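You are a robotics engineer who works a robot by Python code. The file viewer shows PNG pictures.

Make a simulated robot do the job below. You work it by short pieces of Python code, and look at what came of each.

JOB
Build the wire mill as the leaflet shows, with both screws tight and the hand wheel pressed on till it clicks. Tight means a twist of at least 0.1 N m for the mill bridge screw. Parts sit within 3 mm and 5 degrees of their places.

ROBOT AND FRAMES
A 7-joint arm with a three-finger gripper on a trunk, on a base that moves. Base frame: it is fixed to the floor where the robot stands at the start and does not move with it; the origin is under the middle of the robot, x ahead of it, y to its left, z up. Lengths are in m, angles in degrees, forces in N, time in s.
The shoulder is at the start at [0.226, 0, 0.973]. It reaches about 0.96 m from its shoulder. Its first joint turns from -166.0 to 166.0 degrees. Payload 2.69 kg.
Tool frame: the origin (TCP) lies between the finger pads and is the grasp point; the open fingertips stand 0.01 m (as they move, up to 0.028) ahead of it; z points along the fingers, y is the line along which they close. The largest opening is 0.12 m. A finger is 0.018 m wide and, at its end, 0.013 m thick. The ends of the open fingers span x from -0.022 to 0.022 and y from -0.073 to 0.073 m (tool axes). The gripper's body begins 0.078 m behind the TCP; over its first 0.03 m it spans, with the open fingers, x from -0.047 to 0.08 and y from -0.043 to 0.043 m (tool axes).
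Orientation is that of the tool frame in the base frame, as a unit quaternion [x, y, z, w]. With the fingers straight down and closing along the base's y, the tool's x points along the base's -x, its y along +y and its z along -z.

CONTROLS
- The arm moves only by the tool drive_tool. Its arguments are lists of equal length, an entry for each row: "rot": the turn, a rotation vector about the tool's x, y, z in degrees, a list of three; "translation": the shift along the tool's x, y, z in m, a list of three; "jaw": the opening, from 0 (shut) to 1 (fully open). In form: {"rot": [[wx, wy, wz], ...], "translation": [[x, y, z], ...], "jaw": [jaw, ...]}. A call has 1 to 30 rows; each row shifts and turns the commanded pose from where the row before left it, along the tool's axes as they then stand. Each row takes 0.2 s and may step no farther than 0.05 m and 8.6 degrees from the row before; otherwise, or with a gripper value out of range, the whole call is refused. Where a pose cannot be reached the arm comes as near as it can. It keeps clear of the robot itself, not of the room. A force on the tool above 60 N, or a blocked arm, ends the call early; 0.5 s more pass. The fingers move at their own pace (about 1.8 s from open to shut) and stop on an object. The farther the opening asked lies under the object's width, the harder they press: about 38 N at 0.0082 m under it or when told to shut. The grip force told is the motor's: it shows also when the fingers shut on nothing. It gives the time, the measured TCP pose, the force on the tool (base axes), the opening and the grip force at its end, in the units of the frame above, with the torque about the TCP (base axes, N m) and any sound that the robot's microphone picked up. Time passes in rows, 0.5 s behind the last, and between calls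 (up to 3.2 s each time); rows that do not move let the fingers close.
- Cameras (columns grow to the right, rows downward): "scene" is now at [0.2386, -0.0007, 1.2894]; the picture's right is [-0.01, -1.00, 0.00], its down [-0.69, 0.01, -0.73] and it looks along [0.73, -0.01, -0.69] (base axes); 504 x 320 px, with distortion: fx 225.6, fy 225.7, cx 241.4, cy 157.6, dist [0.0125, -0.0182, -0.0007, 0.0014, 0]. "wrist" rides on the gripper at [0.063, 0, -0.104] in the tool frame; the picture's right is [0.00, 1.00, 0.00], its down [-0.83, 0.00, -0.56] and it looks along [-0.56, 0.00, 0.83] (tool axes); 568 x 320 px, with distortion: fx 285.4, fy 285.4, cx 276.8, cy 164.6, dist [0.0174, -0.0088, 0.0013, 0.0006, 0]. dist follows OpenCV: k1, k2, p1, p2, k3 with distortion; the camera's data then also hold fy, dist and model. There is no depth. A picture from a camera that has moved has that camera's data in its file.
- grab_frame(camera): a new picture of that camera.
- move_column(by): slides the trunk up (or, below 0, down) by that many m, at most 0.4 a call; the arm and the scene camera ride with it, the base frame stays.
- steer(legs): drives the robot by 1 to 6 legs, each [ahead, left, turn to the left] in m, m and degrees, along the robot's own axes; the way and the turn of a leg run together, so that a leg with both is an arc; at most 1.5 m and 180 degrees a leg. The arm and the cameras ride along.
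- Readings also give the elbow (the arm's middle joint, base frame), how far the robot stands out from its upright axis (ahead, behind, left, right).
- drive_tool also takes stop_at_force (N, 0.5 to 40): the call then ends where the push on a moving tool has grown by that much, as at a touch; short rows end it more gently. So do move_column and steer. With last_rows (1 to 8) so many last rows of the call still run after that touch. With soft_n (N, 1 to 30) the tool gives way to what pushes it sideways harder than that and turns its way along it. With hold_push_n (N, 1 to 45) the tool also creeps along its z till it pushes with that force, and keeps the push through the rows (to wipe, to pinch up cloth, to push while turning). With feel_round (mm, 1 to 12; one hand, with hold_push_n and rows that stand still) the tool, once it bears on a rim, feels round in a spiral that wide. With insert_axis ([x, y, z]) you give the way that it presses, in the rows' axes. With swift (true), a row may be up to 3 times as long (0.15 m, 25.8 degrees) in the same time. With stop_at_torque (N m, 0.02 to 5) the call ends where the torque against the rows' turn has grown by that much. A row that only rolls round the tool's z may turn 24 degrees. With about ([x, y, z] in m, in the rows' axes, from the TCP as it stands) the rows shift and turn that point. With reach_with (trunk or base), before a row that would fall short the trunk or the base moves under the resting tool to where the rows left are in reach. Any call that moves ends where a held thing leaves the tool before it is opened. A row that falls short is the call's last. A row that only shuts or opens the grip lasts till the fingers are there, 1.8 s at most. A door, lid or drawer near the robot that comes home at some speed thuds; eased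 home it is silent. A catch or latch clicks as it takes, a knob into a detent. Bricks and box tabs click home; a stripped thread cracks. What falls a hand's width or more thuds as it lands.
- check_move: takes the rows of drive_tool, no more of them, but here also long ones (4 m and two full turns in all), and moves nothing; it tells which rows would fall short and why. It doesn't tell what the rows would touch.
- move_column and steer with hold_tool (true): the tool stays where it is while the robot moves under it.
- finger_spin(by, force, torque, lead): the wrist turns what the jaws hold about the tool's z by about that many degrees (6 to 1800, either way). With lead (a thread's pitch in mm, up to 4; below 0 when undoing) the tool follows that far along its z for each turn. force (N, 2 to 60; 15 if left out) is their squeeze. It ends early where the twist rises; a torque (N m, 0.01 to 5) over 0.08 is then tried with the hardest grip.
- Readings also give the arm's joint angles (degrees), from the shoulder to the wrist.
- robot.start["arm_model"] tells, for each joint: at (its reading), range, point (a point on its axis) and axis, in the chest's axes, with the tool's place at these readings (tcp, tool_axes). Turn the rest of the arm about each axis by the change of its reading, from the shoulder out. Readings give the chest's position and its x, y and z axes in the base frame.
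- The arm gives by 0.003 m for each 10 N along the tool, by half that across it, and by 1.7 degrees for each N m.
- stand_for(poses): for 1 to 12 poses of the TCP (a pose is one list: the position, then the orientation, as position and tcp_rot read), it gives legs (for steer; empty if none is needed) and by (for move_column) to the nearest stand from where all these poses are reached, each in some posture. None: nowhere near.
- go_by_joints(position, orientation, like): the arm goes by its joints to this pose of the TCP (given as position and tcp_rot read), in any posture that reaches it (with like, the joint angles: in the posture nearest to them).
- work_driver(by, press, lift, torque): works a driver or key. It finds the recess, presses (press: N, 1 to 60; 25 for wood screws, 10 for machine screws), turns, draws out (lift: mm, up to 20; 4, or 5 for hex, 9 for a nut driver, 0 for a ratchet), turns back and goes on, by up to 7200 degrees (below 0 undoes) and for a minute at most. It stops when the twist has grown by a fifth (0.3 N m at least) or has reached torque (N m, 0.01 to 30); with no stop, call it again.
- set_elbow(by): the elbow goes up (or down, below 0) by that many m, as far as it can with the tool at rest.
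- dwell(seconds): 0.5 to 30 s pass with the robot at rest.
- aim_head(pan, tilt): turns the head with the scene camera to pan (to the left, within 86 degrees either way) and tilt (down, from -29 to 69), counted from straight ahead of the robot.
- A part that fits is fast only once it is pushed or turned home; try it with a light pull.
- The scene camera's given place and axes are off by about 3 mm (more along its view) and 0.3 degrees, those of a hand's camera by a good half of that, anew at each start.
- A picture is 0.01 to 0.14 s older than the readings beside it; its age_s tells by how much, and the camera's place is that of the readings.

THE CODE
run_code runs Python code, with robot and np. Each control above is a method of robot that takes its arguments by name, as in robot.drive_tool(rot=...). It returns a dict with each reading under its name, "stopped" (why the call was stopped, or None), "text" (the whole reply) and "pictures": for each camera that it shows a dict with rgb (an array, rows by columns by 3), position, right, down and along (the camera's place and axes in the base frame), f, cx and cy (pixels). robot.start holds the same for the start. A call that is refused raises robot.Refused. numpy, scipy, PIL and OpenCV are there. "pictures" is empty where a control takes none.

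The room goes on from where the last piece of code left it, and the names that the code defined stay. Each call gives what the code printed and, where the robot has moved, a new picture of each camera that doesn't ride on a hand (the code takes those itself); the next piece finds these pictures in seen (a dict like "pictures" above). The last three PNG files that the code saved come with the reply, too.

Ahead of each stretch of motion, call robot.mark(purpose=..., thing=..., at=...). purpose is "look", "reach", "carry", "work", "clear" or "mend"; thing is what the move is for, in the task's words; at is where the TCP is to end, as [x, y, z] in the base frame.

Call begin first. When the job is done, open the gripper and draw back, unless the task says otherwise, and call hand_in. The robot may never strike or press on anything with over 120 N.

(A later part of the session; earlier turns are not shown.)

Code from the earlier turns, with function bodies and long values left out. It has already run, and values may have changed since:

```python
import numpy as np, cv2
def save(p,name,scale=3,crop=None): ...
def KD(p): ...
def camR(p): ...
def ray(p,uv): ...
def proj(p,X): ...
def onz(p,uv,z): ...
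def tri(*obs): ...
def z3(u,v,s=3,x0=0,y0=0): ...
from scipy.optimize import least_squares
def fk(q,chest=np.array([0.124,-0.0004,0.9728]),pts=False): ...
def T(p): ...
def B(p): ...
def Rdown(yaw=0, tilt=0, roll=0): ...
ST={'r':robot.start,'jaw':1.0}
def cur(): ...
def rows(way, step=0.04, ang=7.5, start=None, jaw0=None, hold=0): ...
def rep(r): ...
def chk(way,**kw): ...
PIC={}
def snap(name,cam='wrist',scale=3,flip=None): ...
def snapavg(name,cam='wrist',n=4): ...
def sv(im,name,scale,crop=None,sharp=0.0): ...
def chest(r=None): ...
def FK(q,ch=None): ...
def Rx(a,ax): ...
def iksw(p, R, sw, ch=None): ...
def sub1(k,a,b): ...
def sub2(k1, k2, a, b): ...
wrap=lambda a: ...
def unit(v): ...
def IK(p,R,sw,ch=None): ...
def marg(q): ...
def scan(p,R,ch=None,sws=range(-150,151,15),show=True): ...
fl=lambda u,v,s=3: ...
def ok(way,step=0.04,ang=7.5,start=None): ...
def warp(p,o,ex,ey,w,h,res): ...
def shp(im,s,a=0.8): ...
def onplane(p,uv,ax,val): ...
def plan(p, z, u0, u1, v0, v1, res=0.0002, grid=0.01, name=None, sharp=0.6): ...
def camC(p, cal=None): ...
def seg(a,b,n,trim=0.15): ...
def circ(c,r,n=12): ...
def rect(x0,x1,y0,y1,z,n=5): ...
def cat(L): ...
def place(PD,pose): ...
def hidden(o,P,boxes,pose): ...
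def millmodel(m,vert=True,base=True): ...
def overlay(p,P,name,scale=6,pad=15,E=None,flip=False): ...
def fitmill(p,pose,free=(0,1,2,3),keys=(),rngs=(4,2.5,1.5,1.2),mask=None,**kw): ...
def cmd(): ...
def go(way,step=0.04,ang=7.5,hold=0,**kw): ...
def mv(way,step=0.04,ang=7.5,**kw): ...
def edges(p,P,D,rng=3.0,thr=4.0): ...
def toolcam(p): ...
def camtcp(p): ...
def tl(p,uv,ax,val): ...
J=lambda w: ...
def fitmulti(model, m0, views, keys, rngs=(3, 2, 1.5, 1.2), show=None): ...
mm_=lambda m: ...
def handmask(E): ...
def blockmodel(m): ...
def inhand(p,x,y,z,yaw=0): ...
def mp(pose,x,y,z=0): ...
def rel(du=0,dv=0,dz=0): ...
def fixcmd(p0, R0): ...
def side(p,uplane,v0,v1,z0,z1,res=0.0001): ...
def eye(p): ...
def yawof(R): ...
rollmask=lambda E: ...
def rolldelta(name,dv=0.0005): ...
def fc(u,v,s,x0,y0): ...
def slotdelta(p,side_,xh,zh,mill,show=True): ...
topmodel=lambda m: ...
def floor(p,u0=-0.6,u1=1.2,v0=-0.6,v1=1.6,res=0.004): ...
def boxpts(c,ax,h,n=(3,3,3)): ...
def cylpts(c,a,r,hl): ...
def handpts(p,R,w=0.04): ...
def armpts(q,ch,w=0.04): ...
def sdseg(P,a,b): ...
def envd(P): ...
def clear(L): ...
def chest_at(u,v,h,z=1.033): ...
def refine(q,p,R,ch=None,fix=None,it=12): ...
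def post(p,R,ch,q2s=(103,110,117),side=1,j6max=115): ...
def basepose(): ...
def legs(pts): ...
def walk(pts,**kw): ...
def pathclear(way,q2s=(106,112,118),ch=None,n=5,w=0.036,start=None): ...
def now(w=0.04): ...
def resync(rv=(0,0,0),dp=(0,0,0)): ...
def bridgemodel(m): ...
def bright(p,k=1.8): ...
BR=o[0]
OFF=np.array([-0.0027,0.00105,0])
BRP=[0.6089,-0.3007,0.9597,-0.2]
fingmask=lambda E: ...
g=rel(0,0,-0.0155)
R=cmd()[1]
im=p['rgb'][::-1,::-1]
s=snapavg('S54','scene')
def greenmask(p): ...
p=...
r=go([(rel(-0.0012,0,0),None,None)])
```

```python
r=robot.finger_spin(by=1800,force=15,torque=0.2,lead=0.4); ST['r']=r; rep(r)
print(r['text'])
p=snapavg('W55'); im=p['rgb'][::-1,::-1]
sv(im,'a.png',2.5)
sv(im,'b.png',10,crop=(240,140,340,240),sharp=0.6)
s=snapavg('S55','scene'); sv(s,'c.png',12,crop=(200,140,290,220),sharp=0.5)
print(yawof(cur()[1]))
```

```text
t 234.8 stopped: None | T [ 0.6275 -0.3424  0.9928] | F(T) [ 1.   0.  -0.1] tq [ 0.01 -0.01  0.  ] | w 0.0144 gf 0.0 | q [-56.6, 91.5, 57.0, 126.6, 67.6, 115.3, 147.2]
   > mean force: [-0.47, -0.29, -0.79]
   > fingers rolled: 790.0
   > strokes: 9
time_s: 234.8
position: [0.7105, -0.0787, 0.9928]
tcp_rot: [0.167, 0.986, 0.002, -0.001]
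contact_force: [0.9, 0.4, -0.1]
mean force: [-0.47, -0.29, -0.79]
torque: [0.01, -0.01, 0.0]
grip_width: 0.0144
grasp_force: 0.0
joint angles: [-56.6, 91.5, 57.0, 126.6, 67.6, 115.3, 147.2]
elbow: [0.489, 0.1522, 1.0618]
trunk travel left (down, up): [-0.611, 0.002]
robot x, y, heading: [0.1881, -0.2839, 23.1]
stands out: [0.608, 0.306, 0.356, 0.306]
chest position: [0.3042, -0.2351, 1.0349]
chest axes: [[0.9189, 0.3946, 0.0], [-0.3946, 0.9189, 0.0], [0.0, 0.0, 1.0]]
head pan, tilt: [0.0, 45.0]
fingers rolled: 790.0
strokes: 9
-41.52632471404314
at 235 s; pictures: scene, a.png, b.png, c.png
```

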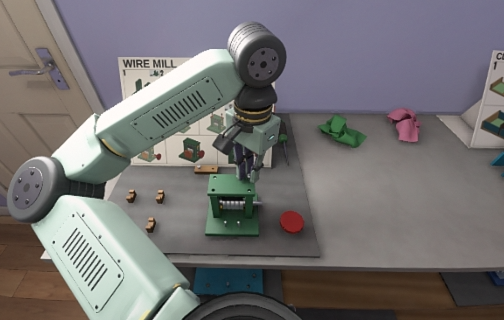

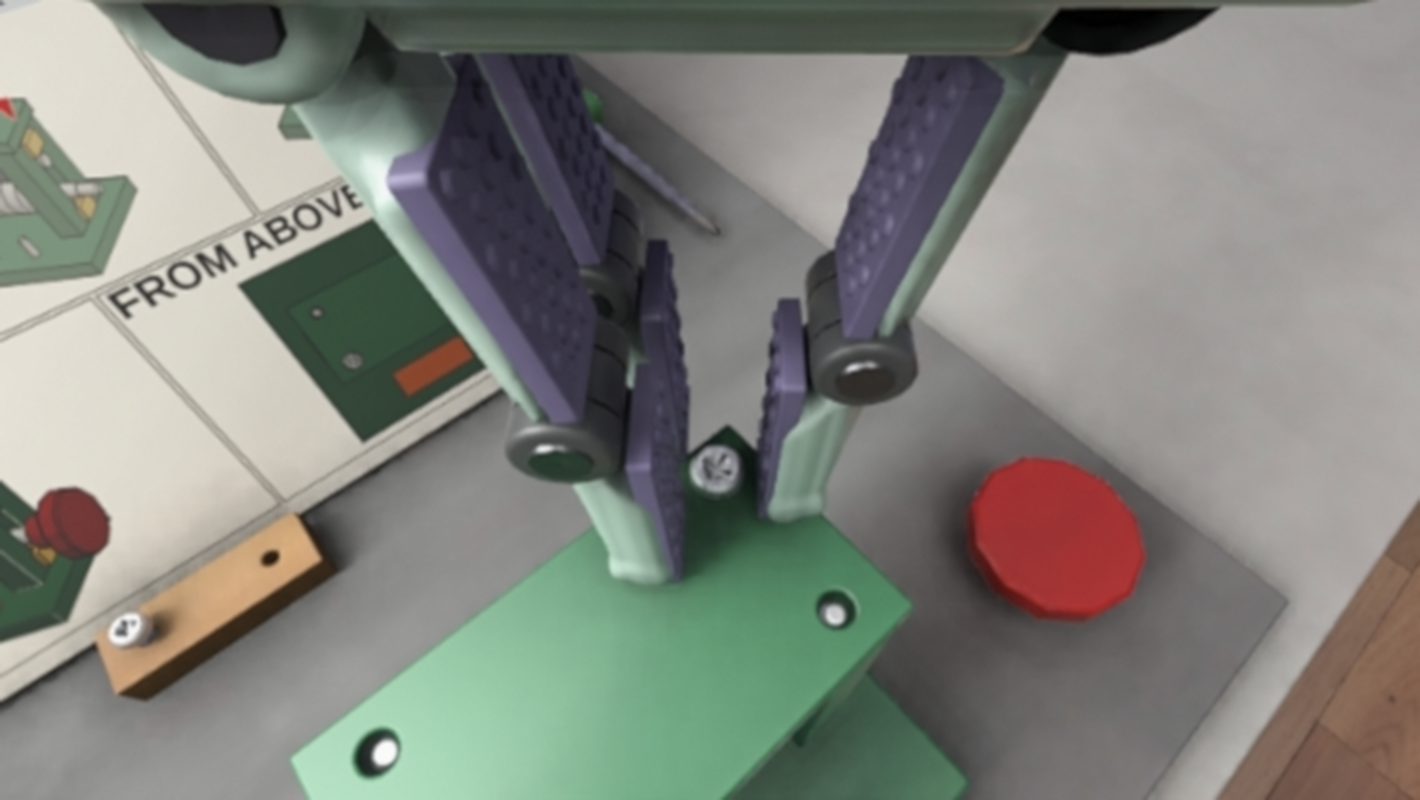

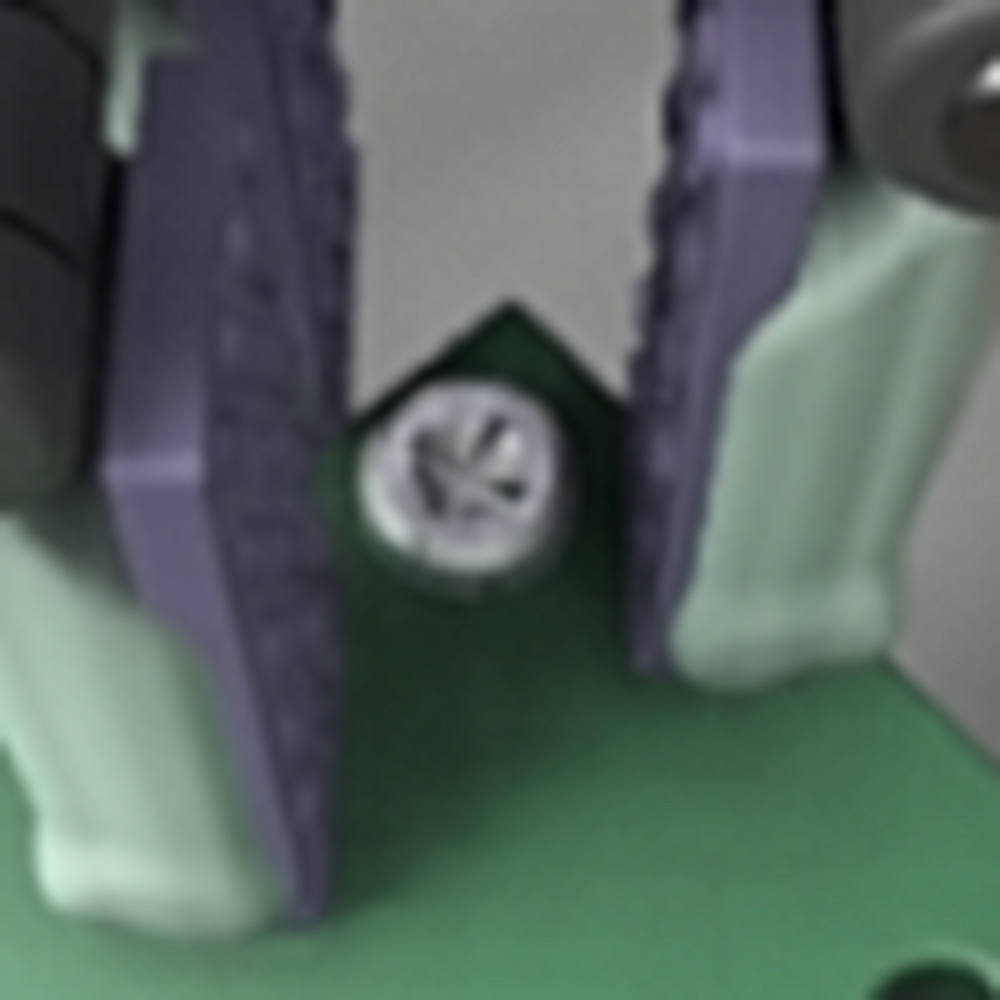

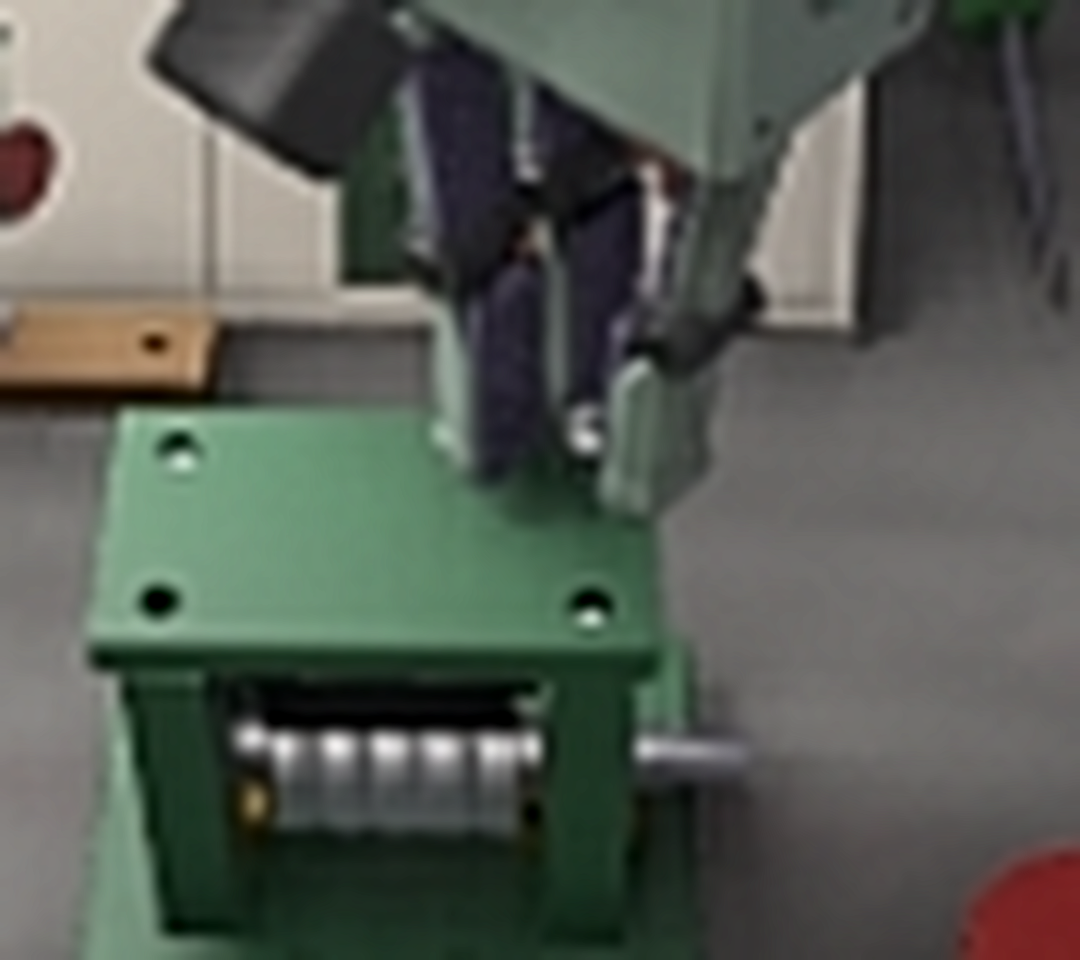

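```python
def headinfo(n,px,hx=0.0176,hy=-0.0383,start=None,show=True):
    p=PIC[n]; tp,tR=camtcp(p)
    if start is None:
        y=np.radians(yawof(tR)); 
        e=T(tR@OFF); start=[0.6095-e[0]*1,-0.3033-e[1]*1,0.9595,-0.35]
        start=[0.6095+e[0],-0.3033+e[1],0.9595,-0.35]
    best=None
    for du in (0,-0.002,0.002):
        for dv in (0,-0.002,0.002):
            try:
                m,ps,er,pts=fitmulti(bridgemodel,BR,[dict(p=p,pose=np.array(start)+[du,dv,0,0],free=(0,1,2,3),mask=greenmask(p))],[],rngs=(4,3,2,1.5,1.2))
            except Exception as ex: continue
            sc=len(pts[0])/(er+0.15)
            if best is None or sc>best[0]: best=(sc,ps[0],er,pts[0])
    sc,ps,er,pts=best
    h=B(mp(ps,hx,hy)); ht=tR.T@(h-tp)
    print(n,'pose',np.round(ps,4),er,len(pts),'hole in tool (true)',np.round((ht-OFF)*1000,1),'-> shift T',np.round(T(tR@((ht-OFF)*[1,1,0]))*1000,1))
    if px is not None:
        o,d=ray(p,px); 
        t=((h-o)[:2]@d[:2])/(d[:2]@d[:2]); q=o+t*d
        print('  head top above bridge',round((q[2]-h[2])*1000,2),'miss',np.round((q-h)[:2]*1000,2))
    if show: overlay(p,place(bridgemodel(BR)[0],ps)[0],n+'.png',scale=4,E=proj(p,pts),flip=True)
    return ps
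ps=headinfo('W54',fc(470,443,10,240,140))
ps=headinfo('W55',fc(464,472,10,240,140))
```

```text
W54 pose [ 0.6069 -0.3014  0.9595 -0.4468] 0.15 47 hole in tool (true) [-1.   0.9 31.8] -> shift T [-0.9  1.   0. ]
  head top above bridge 9.66 miss [0.05 0.02]
W55 pose [ 0.6127 -0.3052  0.9584 -0.0545] 0.19 48 hole in tool (true) [-1.7  1.4 34.6] -> shift T [ 2.2 -0.1  0. ]
  head top above bridge 8.14 miss [-0.03 -0.09]
at 235 s; pictures: W54.png, W55.png
```

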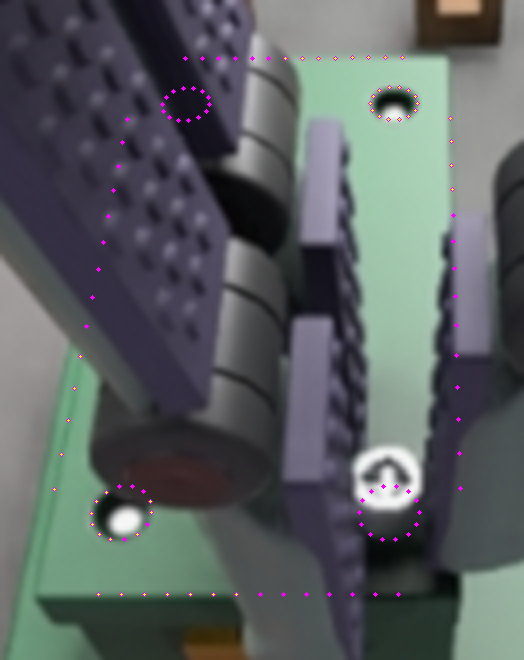

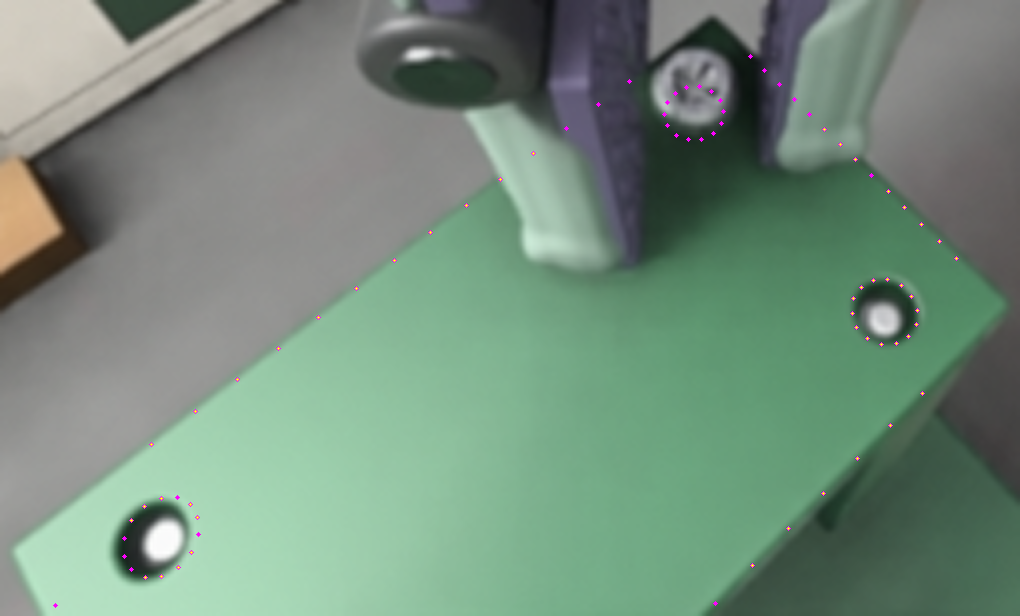

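```python
def greenmask(p):
    def m(E):
        im=p['rgb'].astype(float); out=[]
        for e in E:
            if not np.isfinite(e).all(): out.append(False); continue
            x,y=np.round(e).astype(int); w=im[max(y-3,0):y+4,max(x-3,0):x+4].reshape(-1,3)
            if len(w)==0: out.append(False); continue
            green=((w[:,1]>w[:,0]*1.25)&(w[:,1]>w[:,2]*1.12)&(w[:,1]>35)).any()
            purple=((w[:,2]>w[:,1]+12)).any()
            out.append(green and not purple)
        return np.array(out)
    return m
p=PIC['W55']
pts=[((728,427),(1,-1,'c')),((913,605),(-1,-1,'c')),((291,760),(1,1,'c')),((835,609),(-1,-1,'h')),((378,752),(1,1,'h'))]
def f(x):
    out=[]
    for (u,v),(sx,sy,k) in pts:
        q=mp(x,sx*(BR['a'] if k=='c' else BR['hx']),sy*(BR['b'] if k=='c' else BR['hy']))
        out+=list(proj(p,B(q)[None])[0]-np.array(fl(u,v,2.5)))
    return np.array(out)
s=least_squares(f,[0.6127,-0.3052,0.9584,0],x_scale=[1e-3,1e-3,1e-3,1]); print(s.x,np.round(s.fun,1))
ps=headinfo('W55',fc(464,472,10,240,140),start=s.x)
m,pp,er,pt=fitmulti(bridgemodel,BR,[dict(p=PIC['W55'],pose=ps,mask=greenmask(PIC['W55'])),dict(p=PIC['W53'],pose=[0.6085,-0.3004,0.9591,-0.37],mask=greenmask(PIC['W53']))],['a','b','hx','hy','hr'],rngs=(4,3,3,2,1.5,1.2))
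print(m,pp,er)
overlay(p,place(bridgemodel(m)[0],pp[0])[0],'b.png',scale=4,E=proj(p,pt[0]),flip=True);
```

```text
[ 0.6122 -0.3048  0.9598  0.2532] [ 0.9  0.9  0.  -0.6 -0.1  0.8 -0.3 -0.1 -0.3 -0.9]
W55 pose [ 0.6124 -0.3047  0.9603  0.0075] 0.28 58 hole in tool (true) [-1.2  1.7 32.7] -> shift T [2.  0.5 0. ]
  head top above bridge 7.27 miss [-0.12 -0.41]
{'a': np.float64(-3.6825538966785594), 'b': np.float64(-6.9038012834753975), 'hx': np.float64(-2.4518356525020635), 'hy': np.float64(-5.307631586853238), 'hr': np.float64(-0.5443484669877542)} [array([-4.1733,  0.1368, 20.0749,  0.0294]), array([  3.4071, -15.0294,  21.7753,  -0.2878])] 0.08
at 235 s; pictures: W55.png, b.png
```

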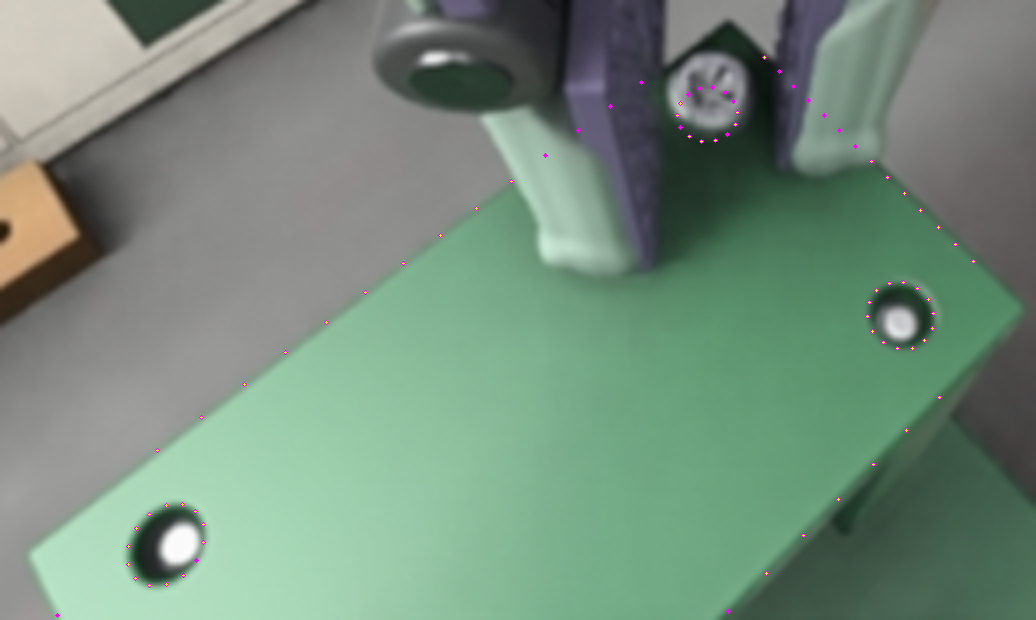

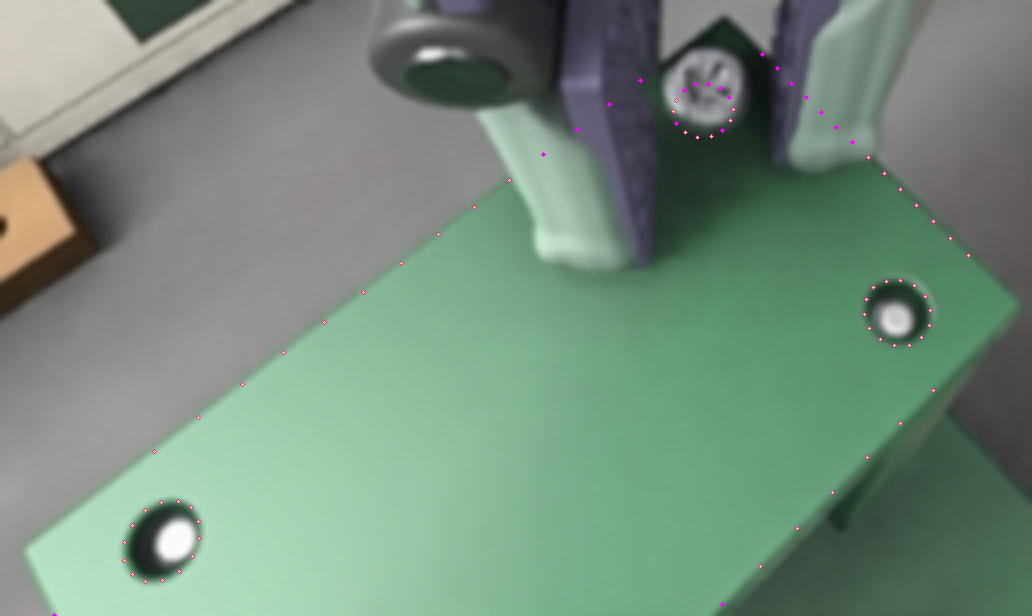

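```python
ST['cmd']=cur(); ST['jaw']=J(0.0144)
g=rel(0.0007,0.0005,-0.0033); R=cmd()[1]
robot.mark(purpose="work",thing="mill bridge screw",at=g.tolist())
r=go([(g,None,None)],step=0.002,stop_at_force=2)
if r['stopped']: fixcmd(g,R)
p=snapavg('W56'); im=p['rgb'][::-1,::-1]
sv(im,'b.png',10,crop=(240,140,340,240),sharp=0.6)
ps=headinfo('W56',None,start=[0.6124,-0.3047,0.9603,0])
```

```text
t 235.8 stopped: stopped in row 2: the force on the tool changed by as much as was asked; the commanded pose now lies on the row's line, as far along as the tool got | T [ 0.6279 -0.3438  0.9932] | F(T) [0.2 0.5 1.2] tq [-0.   -0.03 -0.01] | w 0.0144 gf 0.0 | q [-57.3, 92.7, 57.6, 126.6, 67.2, 114.0, 147.7]
   > joints allow a turn about the tool's z of: [20.0, -150.0]
   > stopped in row 2: the force on the tool changed by as much as was asked; the commanded pose now lies on the row's line, as far along as the tool got
   err mm(T) [-0.3 -1.9  3.7] deg(T) [-0.    0.   -0.11] rows 2
   (cmd reset to measured)
W56 pose [ 0.6118 -0.3055  0.96    0.6188] 0.26 54 hole in tool (true) [-1.5  2.1 31. ] -> shift T [ 2.5  0.6 -0. ]
at 236 s; pictures: scene, b.png, W56.png
```

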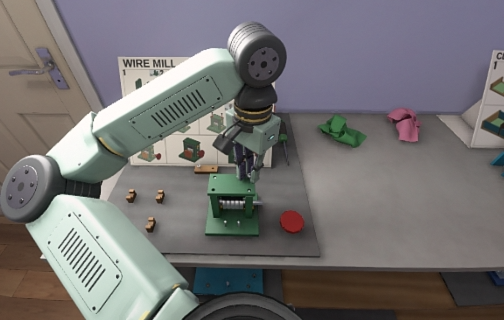

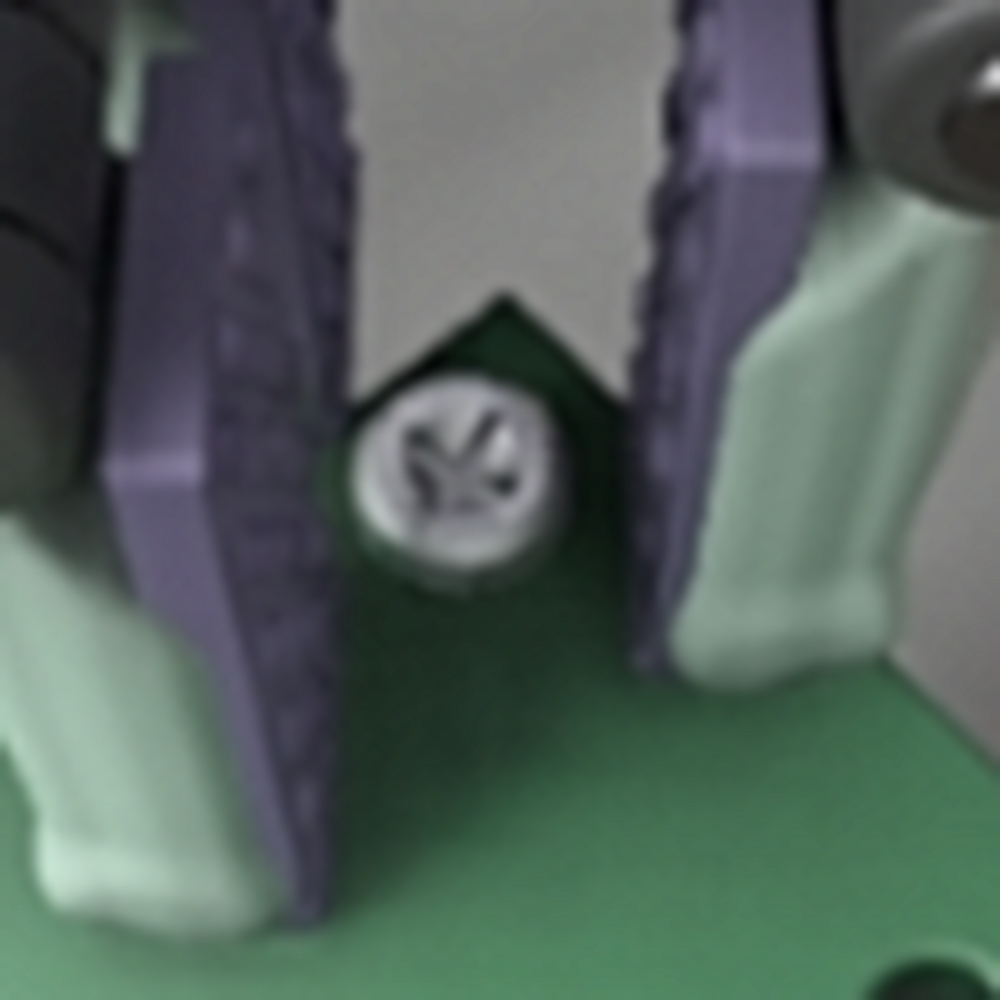

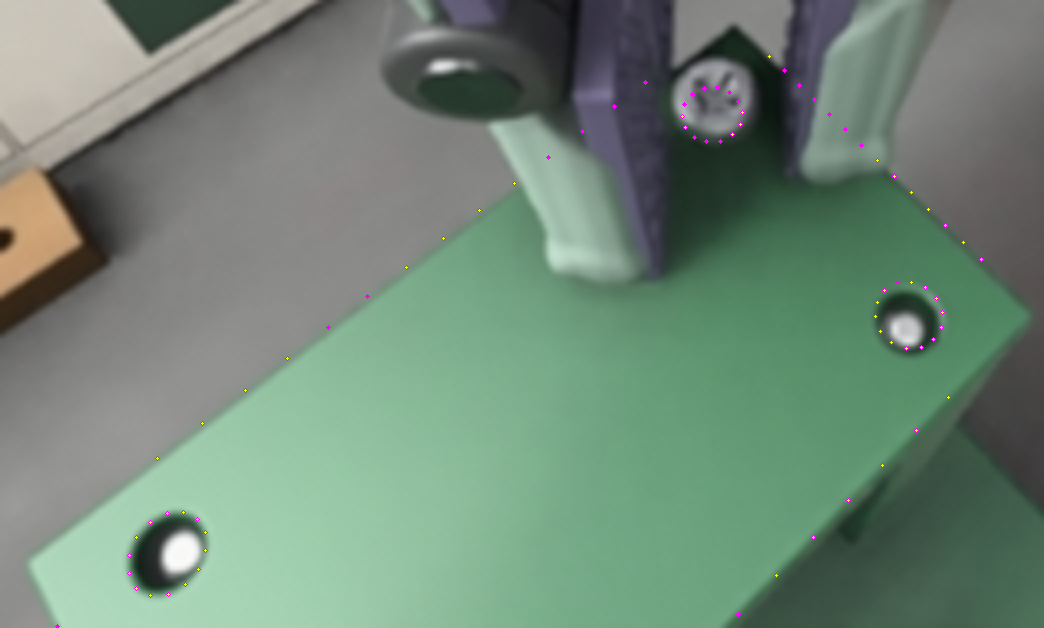

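```python
r=robot.dwell(seconds=1.0); ST['r']=r; rep(r)
p=PIC['W56']
for nm,uv,x in [('two',(305,922),0.022),('one',(650,672),0.009)]:
    print(nm,np.round(tl(p,fc(*uv,10,240,140),0,x+OFF[0])*1000,1))
```

```text
t 236.8 stopped: None | T [ 0.6272 -0.3409  0.9914] | F(T) [ 0.4 -0.4  0.5] tq [-0.01  0.01 -0.03] | w 0.0144 gf 0.1 | q [-57.5, 92.6, 57.6, 126.6, 67.2, 114.1, 147.8]
   > mean force: [0.15, 0.11, 0.03]
two [19.3  9.4 25.8]
one [ 6.3 -6.9 27. ]
at 237 s; pictures: scene
```

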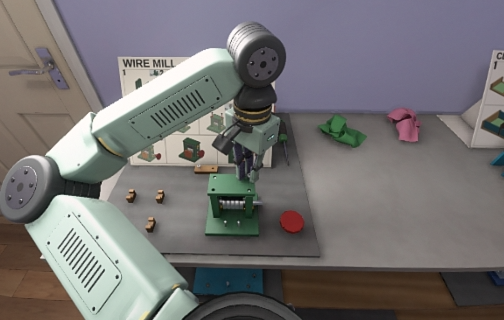

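```python
p=snapavg('W57',n=6)
for n in ['W55','W56','W57']:
    p=PIC[n]; tp,tR=camtcp(p)
    for z0 in (0.958,0.960,0.962):
        st=np.array([0.6122,-0.3048,z0,0.2]); st[:2]+=T(tp-camtcp(PIC['W55'])[0])[:2]
        m,ps,er,pts=fitmulti(bridgemodel,BR,[dict(p=p,pose=st,mask=greenmask(p))],[],rngs=(5,4,3,2,1.5,1.2))
        h=B(mp(ps[0],0.0176,-0.0383)); print(n,np.round(ps[0],4),er,len(pts[0]),np.round((tR.T@(h-tp)-OFF)*1000,1))
```

```text
W55 [ 0.6124 -0.3047  0.9603  0.0142] 0.32 58 [-1.2  1.7 32.8]
W55 [ 0.6124 -0.3047  0.9602  0.0136] 0.3 58 [-1.2  1.7 32.8]
W55 [ 0.6124 -0.3051  0.9611  0.5783] 0.24 54 [-1.6  1.8 31.9]
W56 [ 0.6119 -0.3051  0.959   0.1263] 0.34 57 [-1.1  2.1 32. ]
W56 [ 0.6118 -0.3055  0.96    0.614 ] 0.22 55 [-1.5  2.1 31. ]
W56 [ 0.6118 -0.3055  0.96    0.6001] 0.28 55 [-1.5  2.1 31. ]
W57 [ 0.6125 -0.3059  0.9594  0.0755] 0.33 58 [-1.9  1.4 32.1]
W57 [ 0.6124 -0.3063  0.9604  0.5235] 0.21 55 [-2.2  1.3 31.1]
W57 [ 0.6125 -0.3059  0.9594  0.0803] 0.32 58 [-1.9  1.4 32.1]
at 237 s; pictures: none, as the robot has not moved
```

```python
g=rel(0.0006,0.0002,-0.0023); R=cmd()[1]
r=go([(g,None,None)],step=0.0012,stop_at_force=4,hold=0)
if r['stopped']: fixcmd(g,R)
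p=snapavg('W58'); im=p['rgb'][::-1,::-1]
sv(im,'b.png',10,crop=(240,140,340,240),sharp=0.6)
def bfit(n,st,hx=0.0176,hy=-0.0383):
    p=PIC[n]; tp,tR=camtcp(p); out=[]
    for z0 in (-0.002,0,0.002):
        m,ps,er,pts=fitmulti(bridgemodel,BR,[dict(p=p,pose=np.array(st)+[0,0,z0,0],mask=greenmask(p))],[],rngs=(5,4,3,2,1.5,1.2))
        h=B(mp(ps[0],hx,hy)); print(n,np.round(ps[0],4),er,len(pts[0]),np.round((tR.T@(h-tp)-OFF)*1000,1)); out.append(ps[0])
    return out
bfit('W58',[0.6124,-0.305,0.960,0.2]);
```

```text
t 238.0 stopped: stopped in row 2: the force on the tool changed by as much as was asked; the commanded pose now lies on the row's line, as far along as the tool got | T [ 0.6276 -0.3411  0.9914] | F(T) [0.2 0.1 0.9] tq [ 0.02 -0.02  0.  ] | w 0.0144 gf 0.0 | q [-58.6, 94.1, 58.8, 126.7, 66.8, 112.0, 148.7]
   > joints allow a turn about the tool's z of: [20.0, -140.0]
   > stopped in row 2: the force on the tool changed by as much as was asked; the commanded pose now lies on the row's line, as far along as the tool got
   err mm(T) [-1.2  0.7  0.5] deg(T) [0. 0. 0.] rows 2
   (cmd reset to measured)
W58 [ 0.6124 -0.306   0.9595  0.0312] 0.36 58 [-1.3  1.1 32. ]
W58 [ 0.6124 -0.3064  0.9604  0.5477] 0.17 52 [-1.7  1.2 31. ]
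W58 [ 0.6124 -0.306   0.9595  0.0259] 0.39 58 [-1.3  1.1 32. ]
at 238 s; pictures: scene, b.png
```

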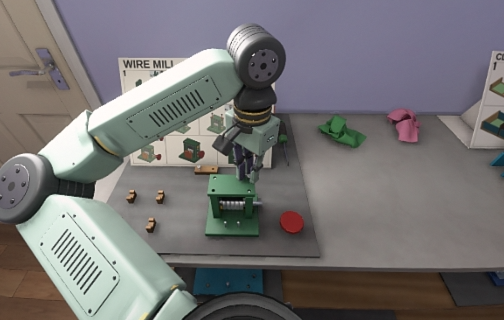

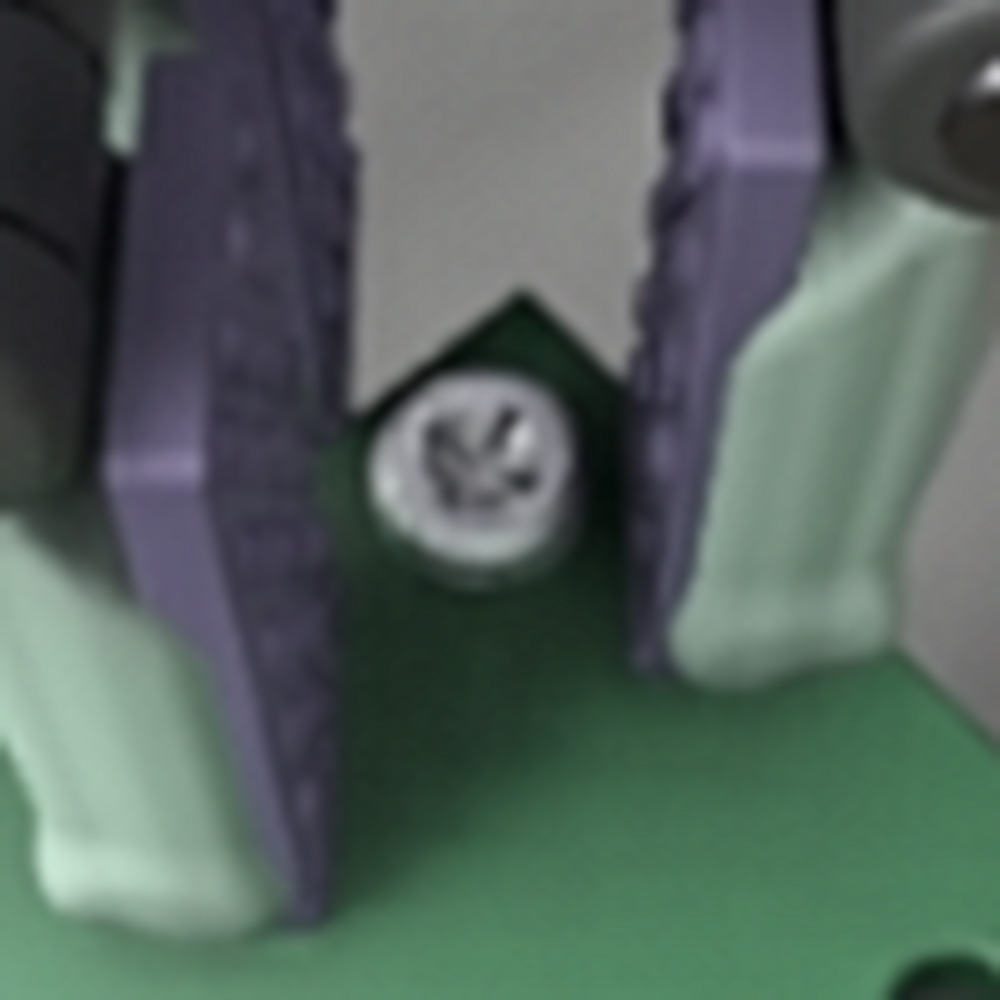

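```python
g=rel(0,0,0.0008)
robot.mark(purpose="work",thing="mill bridge screw",at=g.tolist())
r=go([(g,None,None)])
r=robot.finger_spin(by=1800,force=15,torque=0.2,lead=0.02); ST['r']=r; rep(r)
p=snapavg('W59'); im=p['rgb'][::-1,::-1]
sv(im,'a.png',2.5)
sv(im,'b.png',10,crop=(240,140,340,240),sharp=0.6)
print(yawof(cur()[1]))
```

```text
t 238.4 stopped: None | T [ 0.6267 -0.3414  0.9928] | F(T) [-0.9 -0.4  0.3] tq [-0.03 -0.01  0.  ] | w 0.0144 gf 0.1 | q [-59.3, 95.3, 59.7, 126.9, 66.5, 110.7, 149.4]
   > joints allow a turn about the tool's z of: [20.0, -120.0]
   err mm(T) [-2.1  0.3  0.6] deg(T) [ 0.16  0.04 -0.11] rows 1
t 283.0 stopped: the grip shut on nothing | T [ 0.6292 -0.3433  0.9964] | F(T) [ 0.1 -0.8  0.5] tq [ 0.01 -0.04  0.  ] | w 0.0001 gf 31.3 | q [-64.8, 107.1, 64.6, 126.4, 61.3, 99.9, 95.0]
   > fingers rolled: 180.0
   > strokes: 3
   > stopped: the grip shut on nothing
18.19801828273886
at 283 s; pictures: scene, a.png, b.png
```

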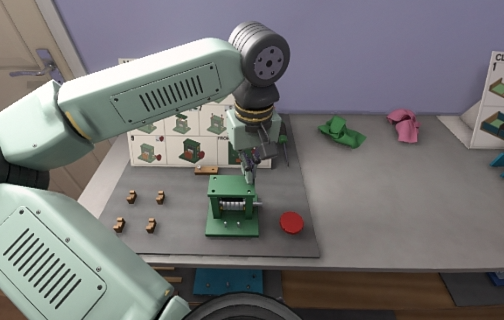

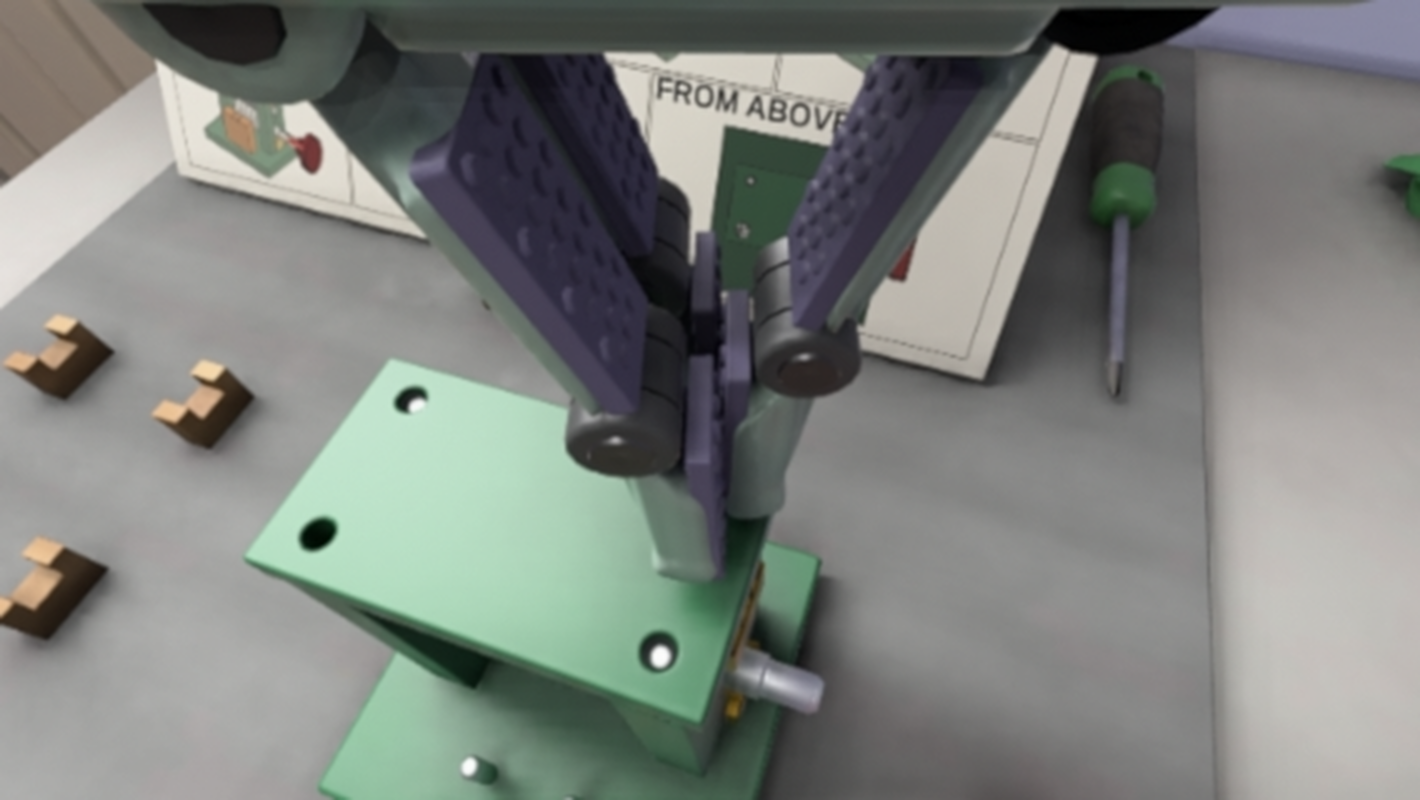

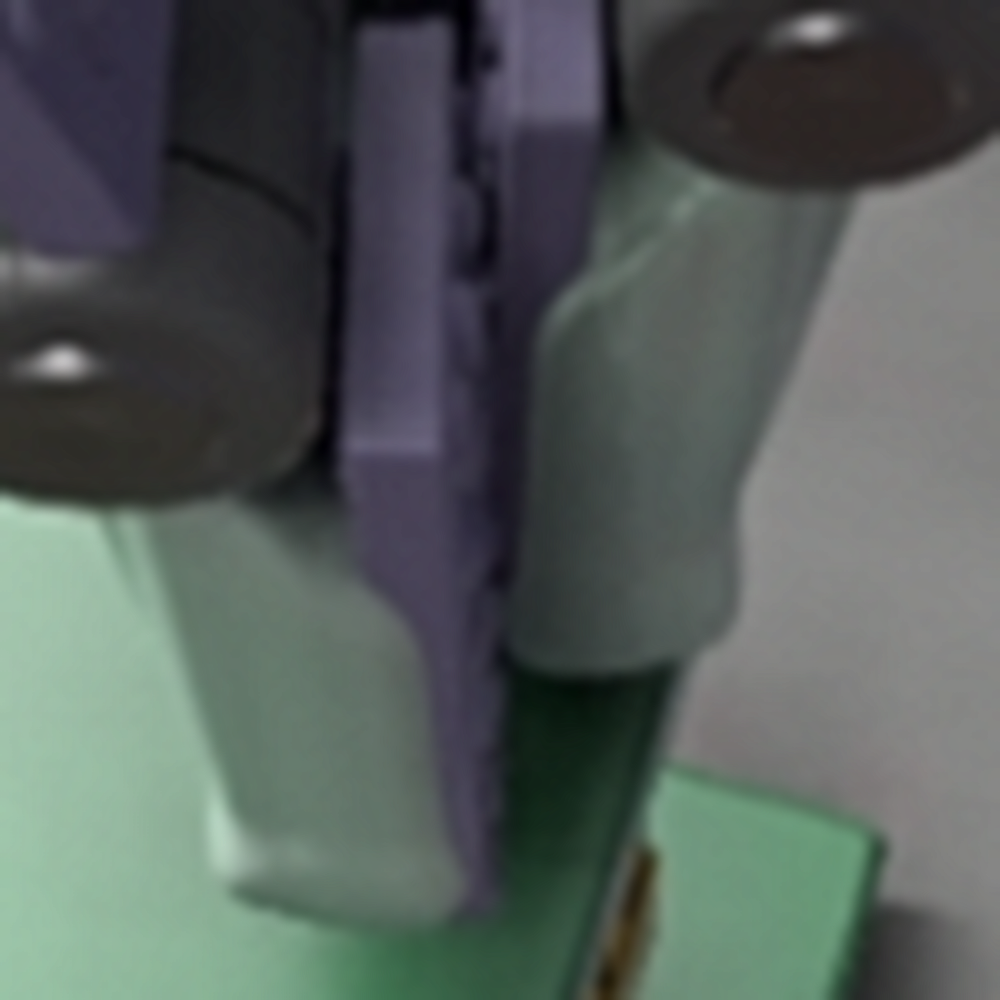

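```python
print(ST['r']['text'])
p=PIC['W59']
def pnp(n,pts,st,s=2.5):
    p=PIC[n]
    def f(x):
        out=[]
        for (u,v),(sx,sy,k) in pts:
            q=mp(x,sx*(BR['a'] if k=='c' else BR['hx']),sy*(BR['b'] if k=='c' else BR['hy']))
            out+=list(proj(p,B(q)[None])[0]-np.array(fl(u,v,s)))
        return np.array(out)
    s_=least_squares(f,st,x_scale=[1e-3,1e-3,1e-3,1]); print(np.round(s_.x,4),np.round(s_.fun,1)); return s_.x
x=pnp('W59',[((391,360),(1,1,'c')),((245,557),(-1,1,'c')),((700,720),(-1,-1,'c')),((411,400),(1,1,'h')),((318,534),(-1,1,'h')),((659,651),(-1,-1,'h'))],[0.6124,-0.304,0.96,0])
o=bfit('W59',x)
overlay(p,place(bridgemodel(BR)[0],o[1])[0],'a.png',scale=4,flip=True);
s=snapavg('S59','scene'); sv(s,'c.png',12,crop=(200,140,290,220),sharp=0.5)
```

```text
time_s: 283.0
position: [0.7124, -0.0789, 0.9964]
tcp_rot: [-0.346, 0.938, 0.009, 0.0]
contact_force: [0.4, -0.7, 0.5]
torque: [0.02, -0.03, 0.0]
grip_width: 0.0001
grasp_force: 31.3
joint angles: [-64.8, 107.1, 64.6, 126.4, 61.3, 99.9, 95.0]
elbow: [0.444, 0.1454, 1.1582]
trunk travel left (down, up): [-0.615, -0.002]
robot x, y, heading: [0.1881, -0.2839, 23.1]
stands out: [0.611, 0.306, 0.358, 0.306]
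chest position: [0.3042, -0.2348, 1.0374]
chest axes: [[0.9189, 0.3945, 0.0], [-0.3945, 0.9189, 0.0], [0.0, 0.0, 1.0]]
head pan, tilt: [0.0, 45.0]
fingers rolled: 180.0
strokes: 3
stopped: the grip shut on nothing
[ 0.6142 -0.3009  0.9583  0.2872] [-0.3  0.8  0.4 -0.9  0.4 -0.4 -0.1 -0.1 -0.5  0.  -0.   0.7]
W59 [ 0.614  -0.301   0.9591  0.0328] 0.14 61 [-1.4  0.9 36.5]
W59 [ 0.614  -0.301   0.9591  0.0262] 0.14 61 [-1.4  0.9 36.5]
W59 [ 0.614  -0.301   0.9591  0.0381] 0.15 60 [-1.4  0.9 36.5]
at 283 s; pictures: a.png, c.png
```

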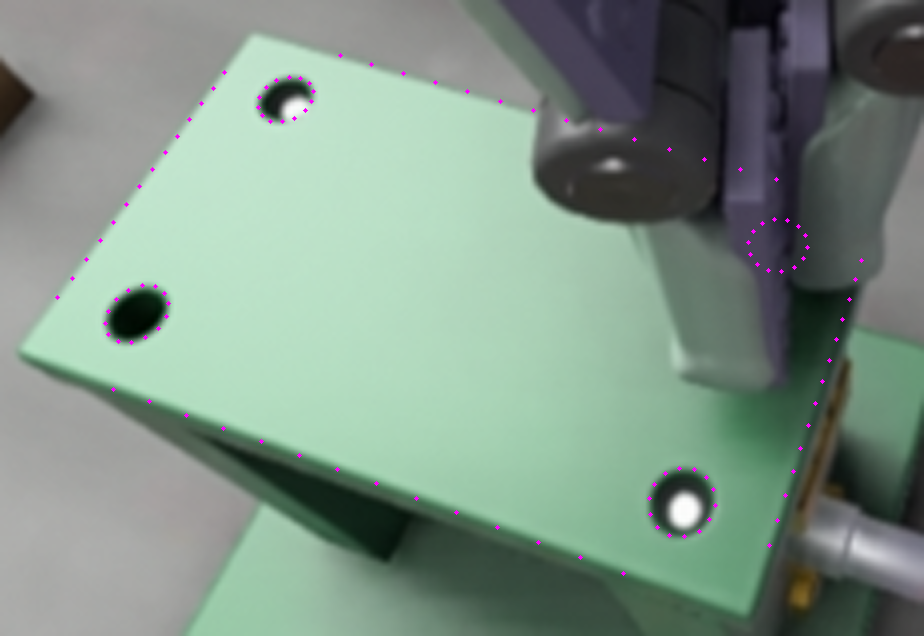

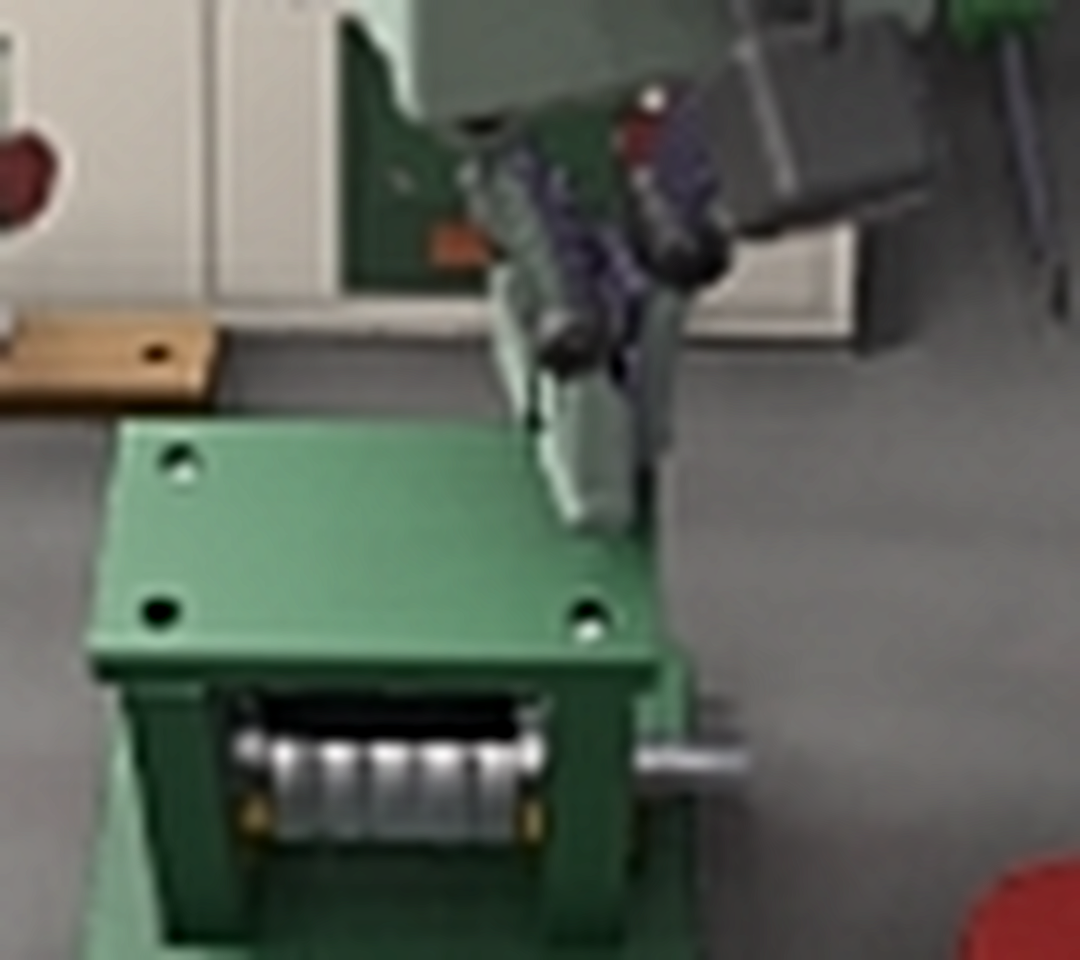

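```python
ST['cmd']=cur(); ST['jaw']=0.0
robot.mark(purpose="mend",thing="mill bridge screw",at=cur()[0].tolist())
r=go([(None,None,J(0.017))])
p=snapavg('W60',n=6); im=p['rgb'][::-1,::-1]
sv(im,'a.png',2.5)
sv(im,'b.png',16,crop=(255,160,320,220),sharp=0.6)
o=bfit('W60',[0.614,-0.301,0.9591,0.03])
s=snapavg('S60','scene',n=6); sv(s,'c.png',20,crop=(225,160,275,205),sharp=0.5)
```

```text
t 284.5 stopped: None | T [ 0.628  -0.3427  1.0004] | F(T) [ 0.2  0.1 -0.5] tq [-0.01 -0.03 -0.01] | w 0.0171 gf 0.1 | q [-65.0, 107.3, 64.1, 126.0, 60.9, 100.3, 95.2]
   > mean force: [-0.39, 0.13, 0.44]
   > joints allow a turn about the tool's z of: [80.0, -60.0]
   err mm(T) [-1.2  0.6  4. ] deg(T) [-0.11  0.    0.  ] rows 1
W60 [ 0.6116 -0.3003  0.9592  0.314 ] 0.19 72 [-1.6 -0.2 40.7]
W60 [ 0.6116 -0.3003  0.9592  0.3102] 0.18 72 [-1.6 -0.2 40.7]
W60 [ 0.6116 -0.3003  0.9592  0.3342] 0.18 72 [-1.6 -0.2 40.7]
at 285 s; pictures: scene, a.png, b.png, c.png
```

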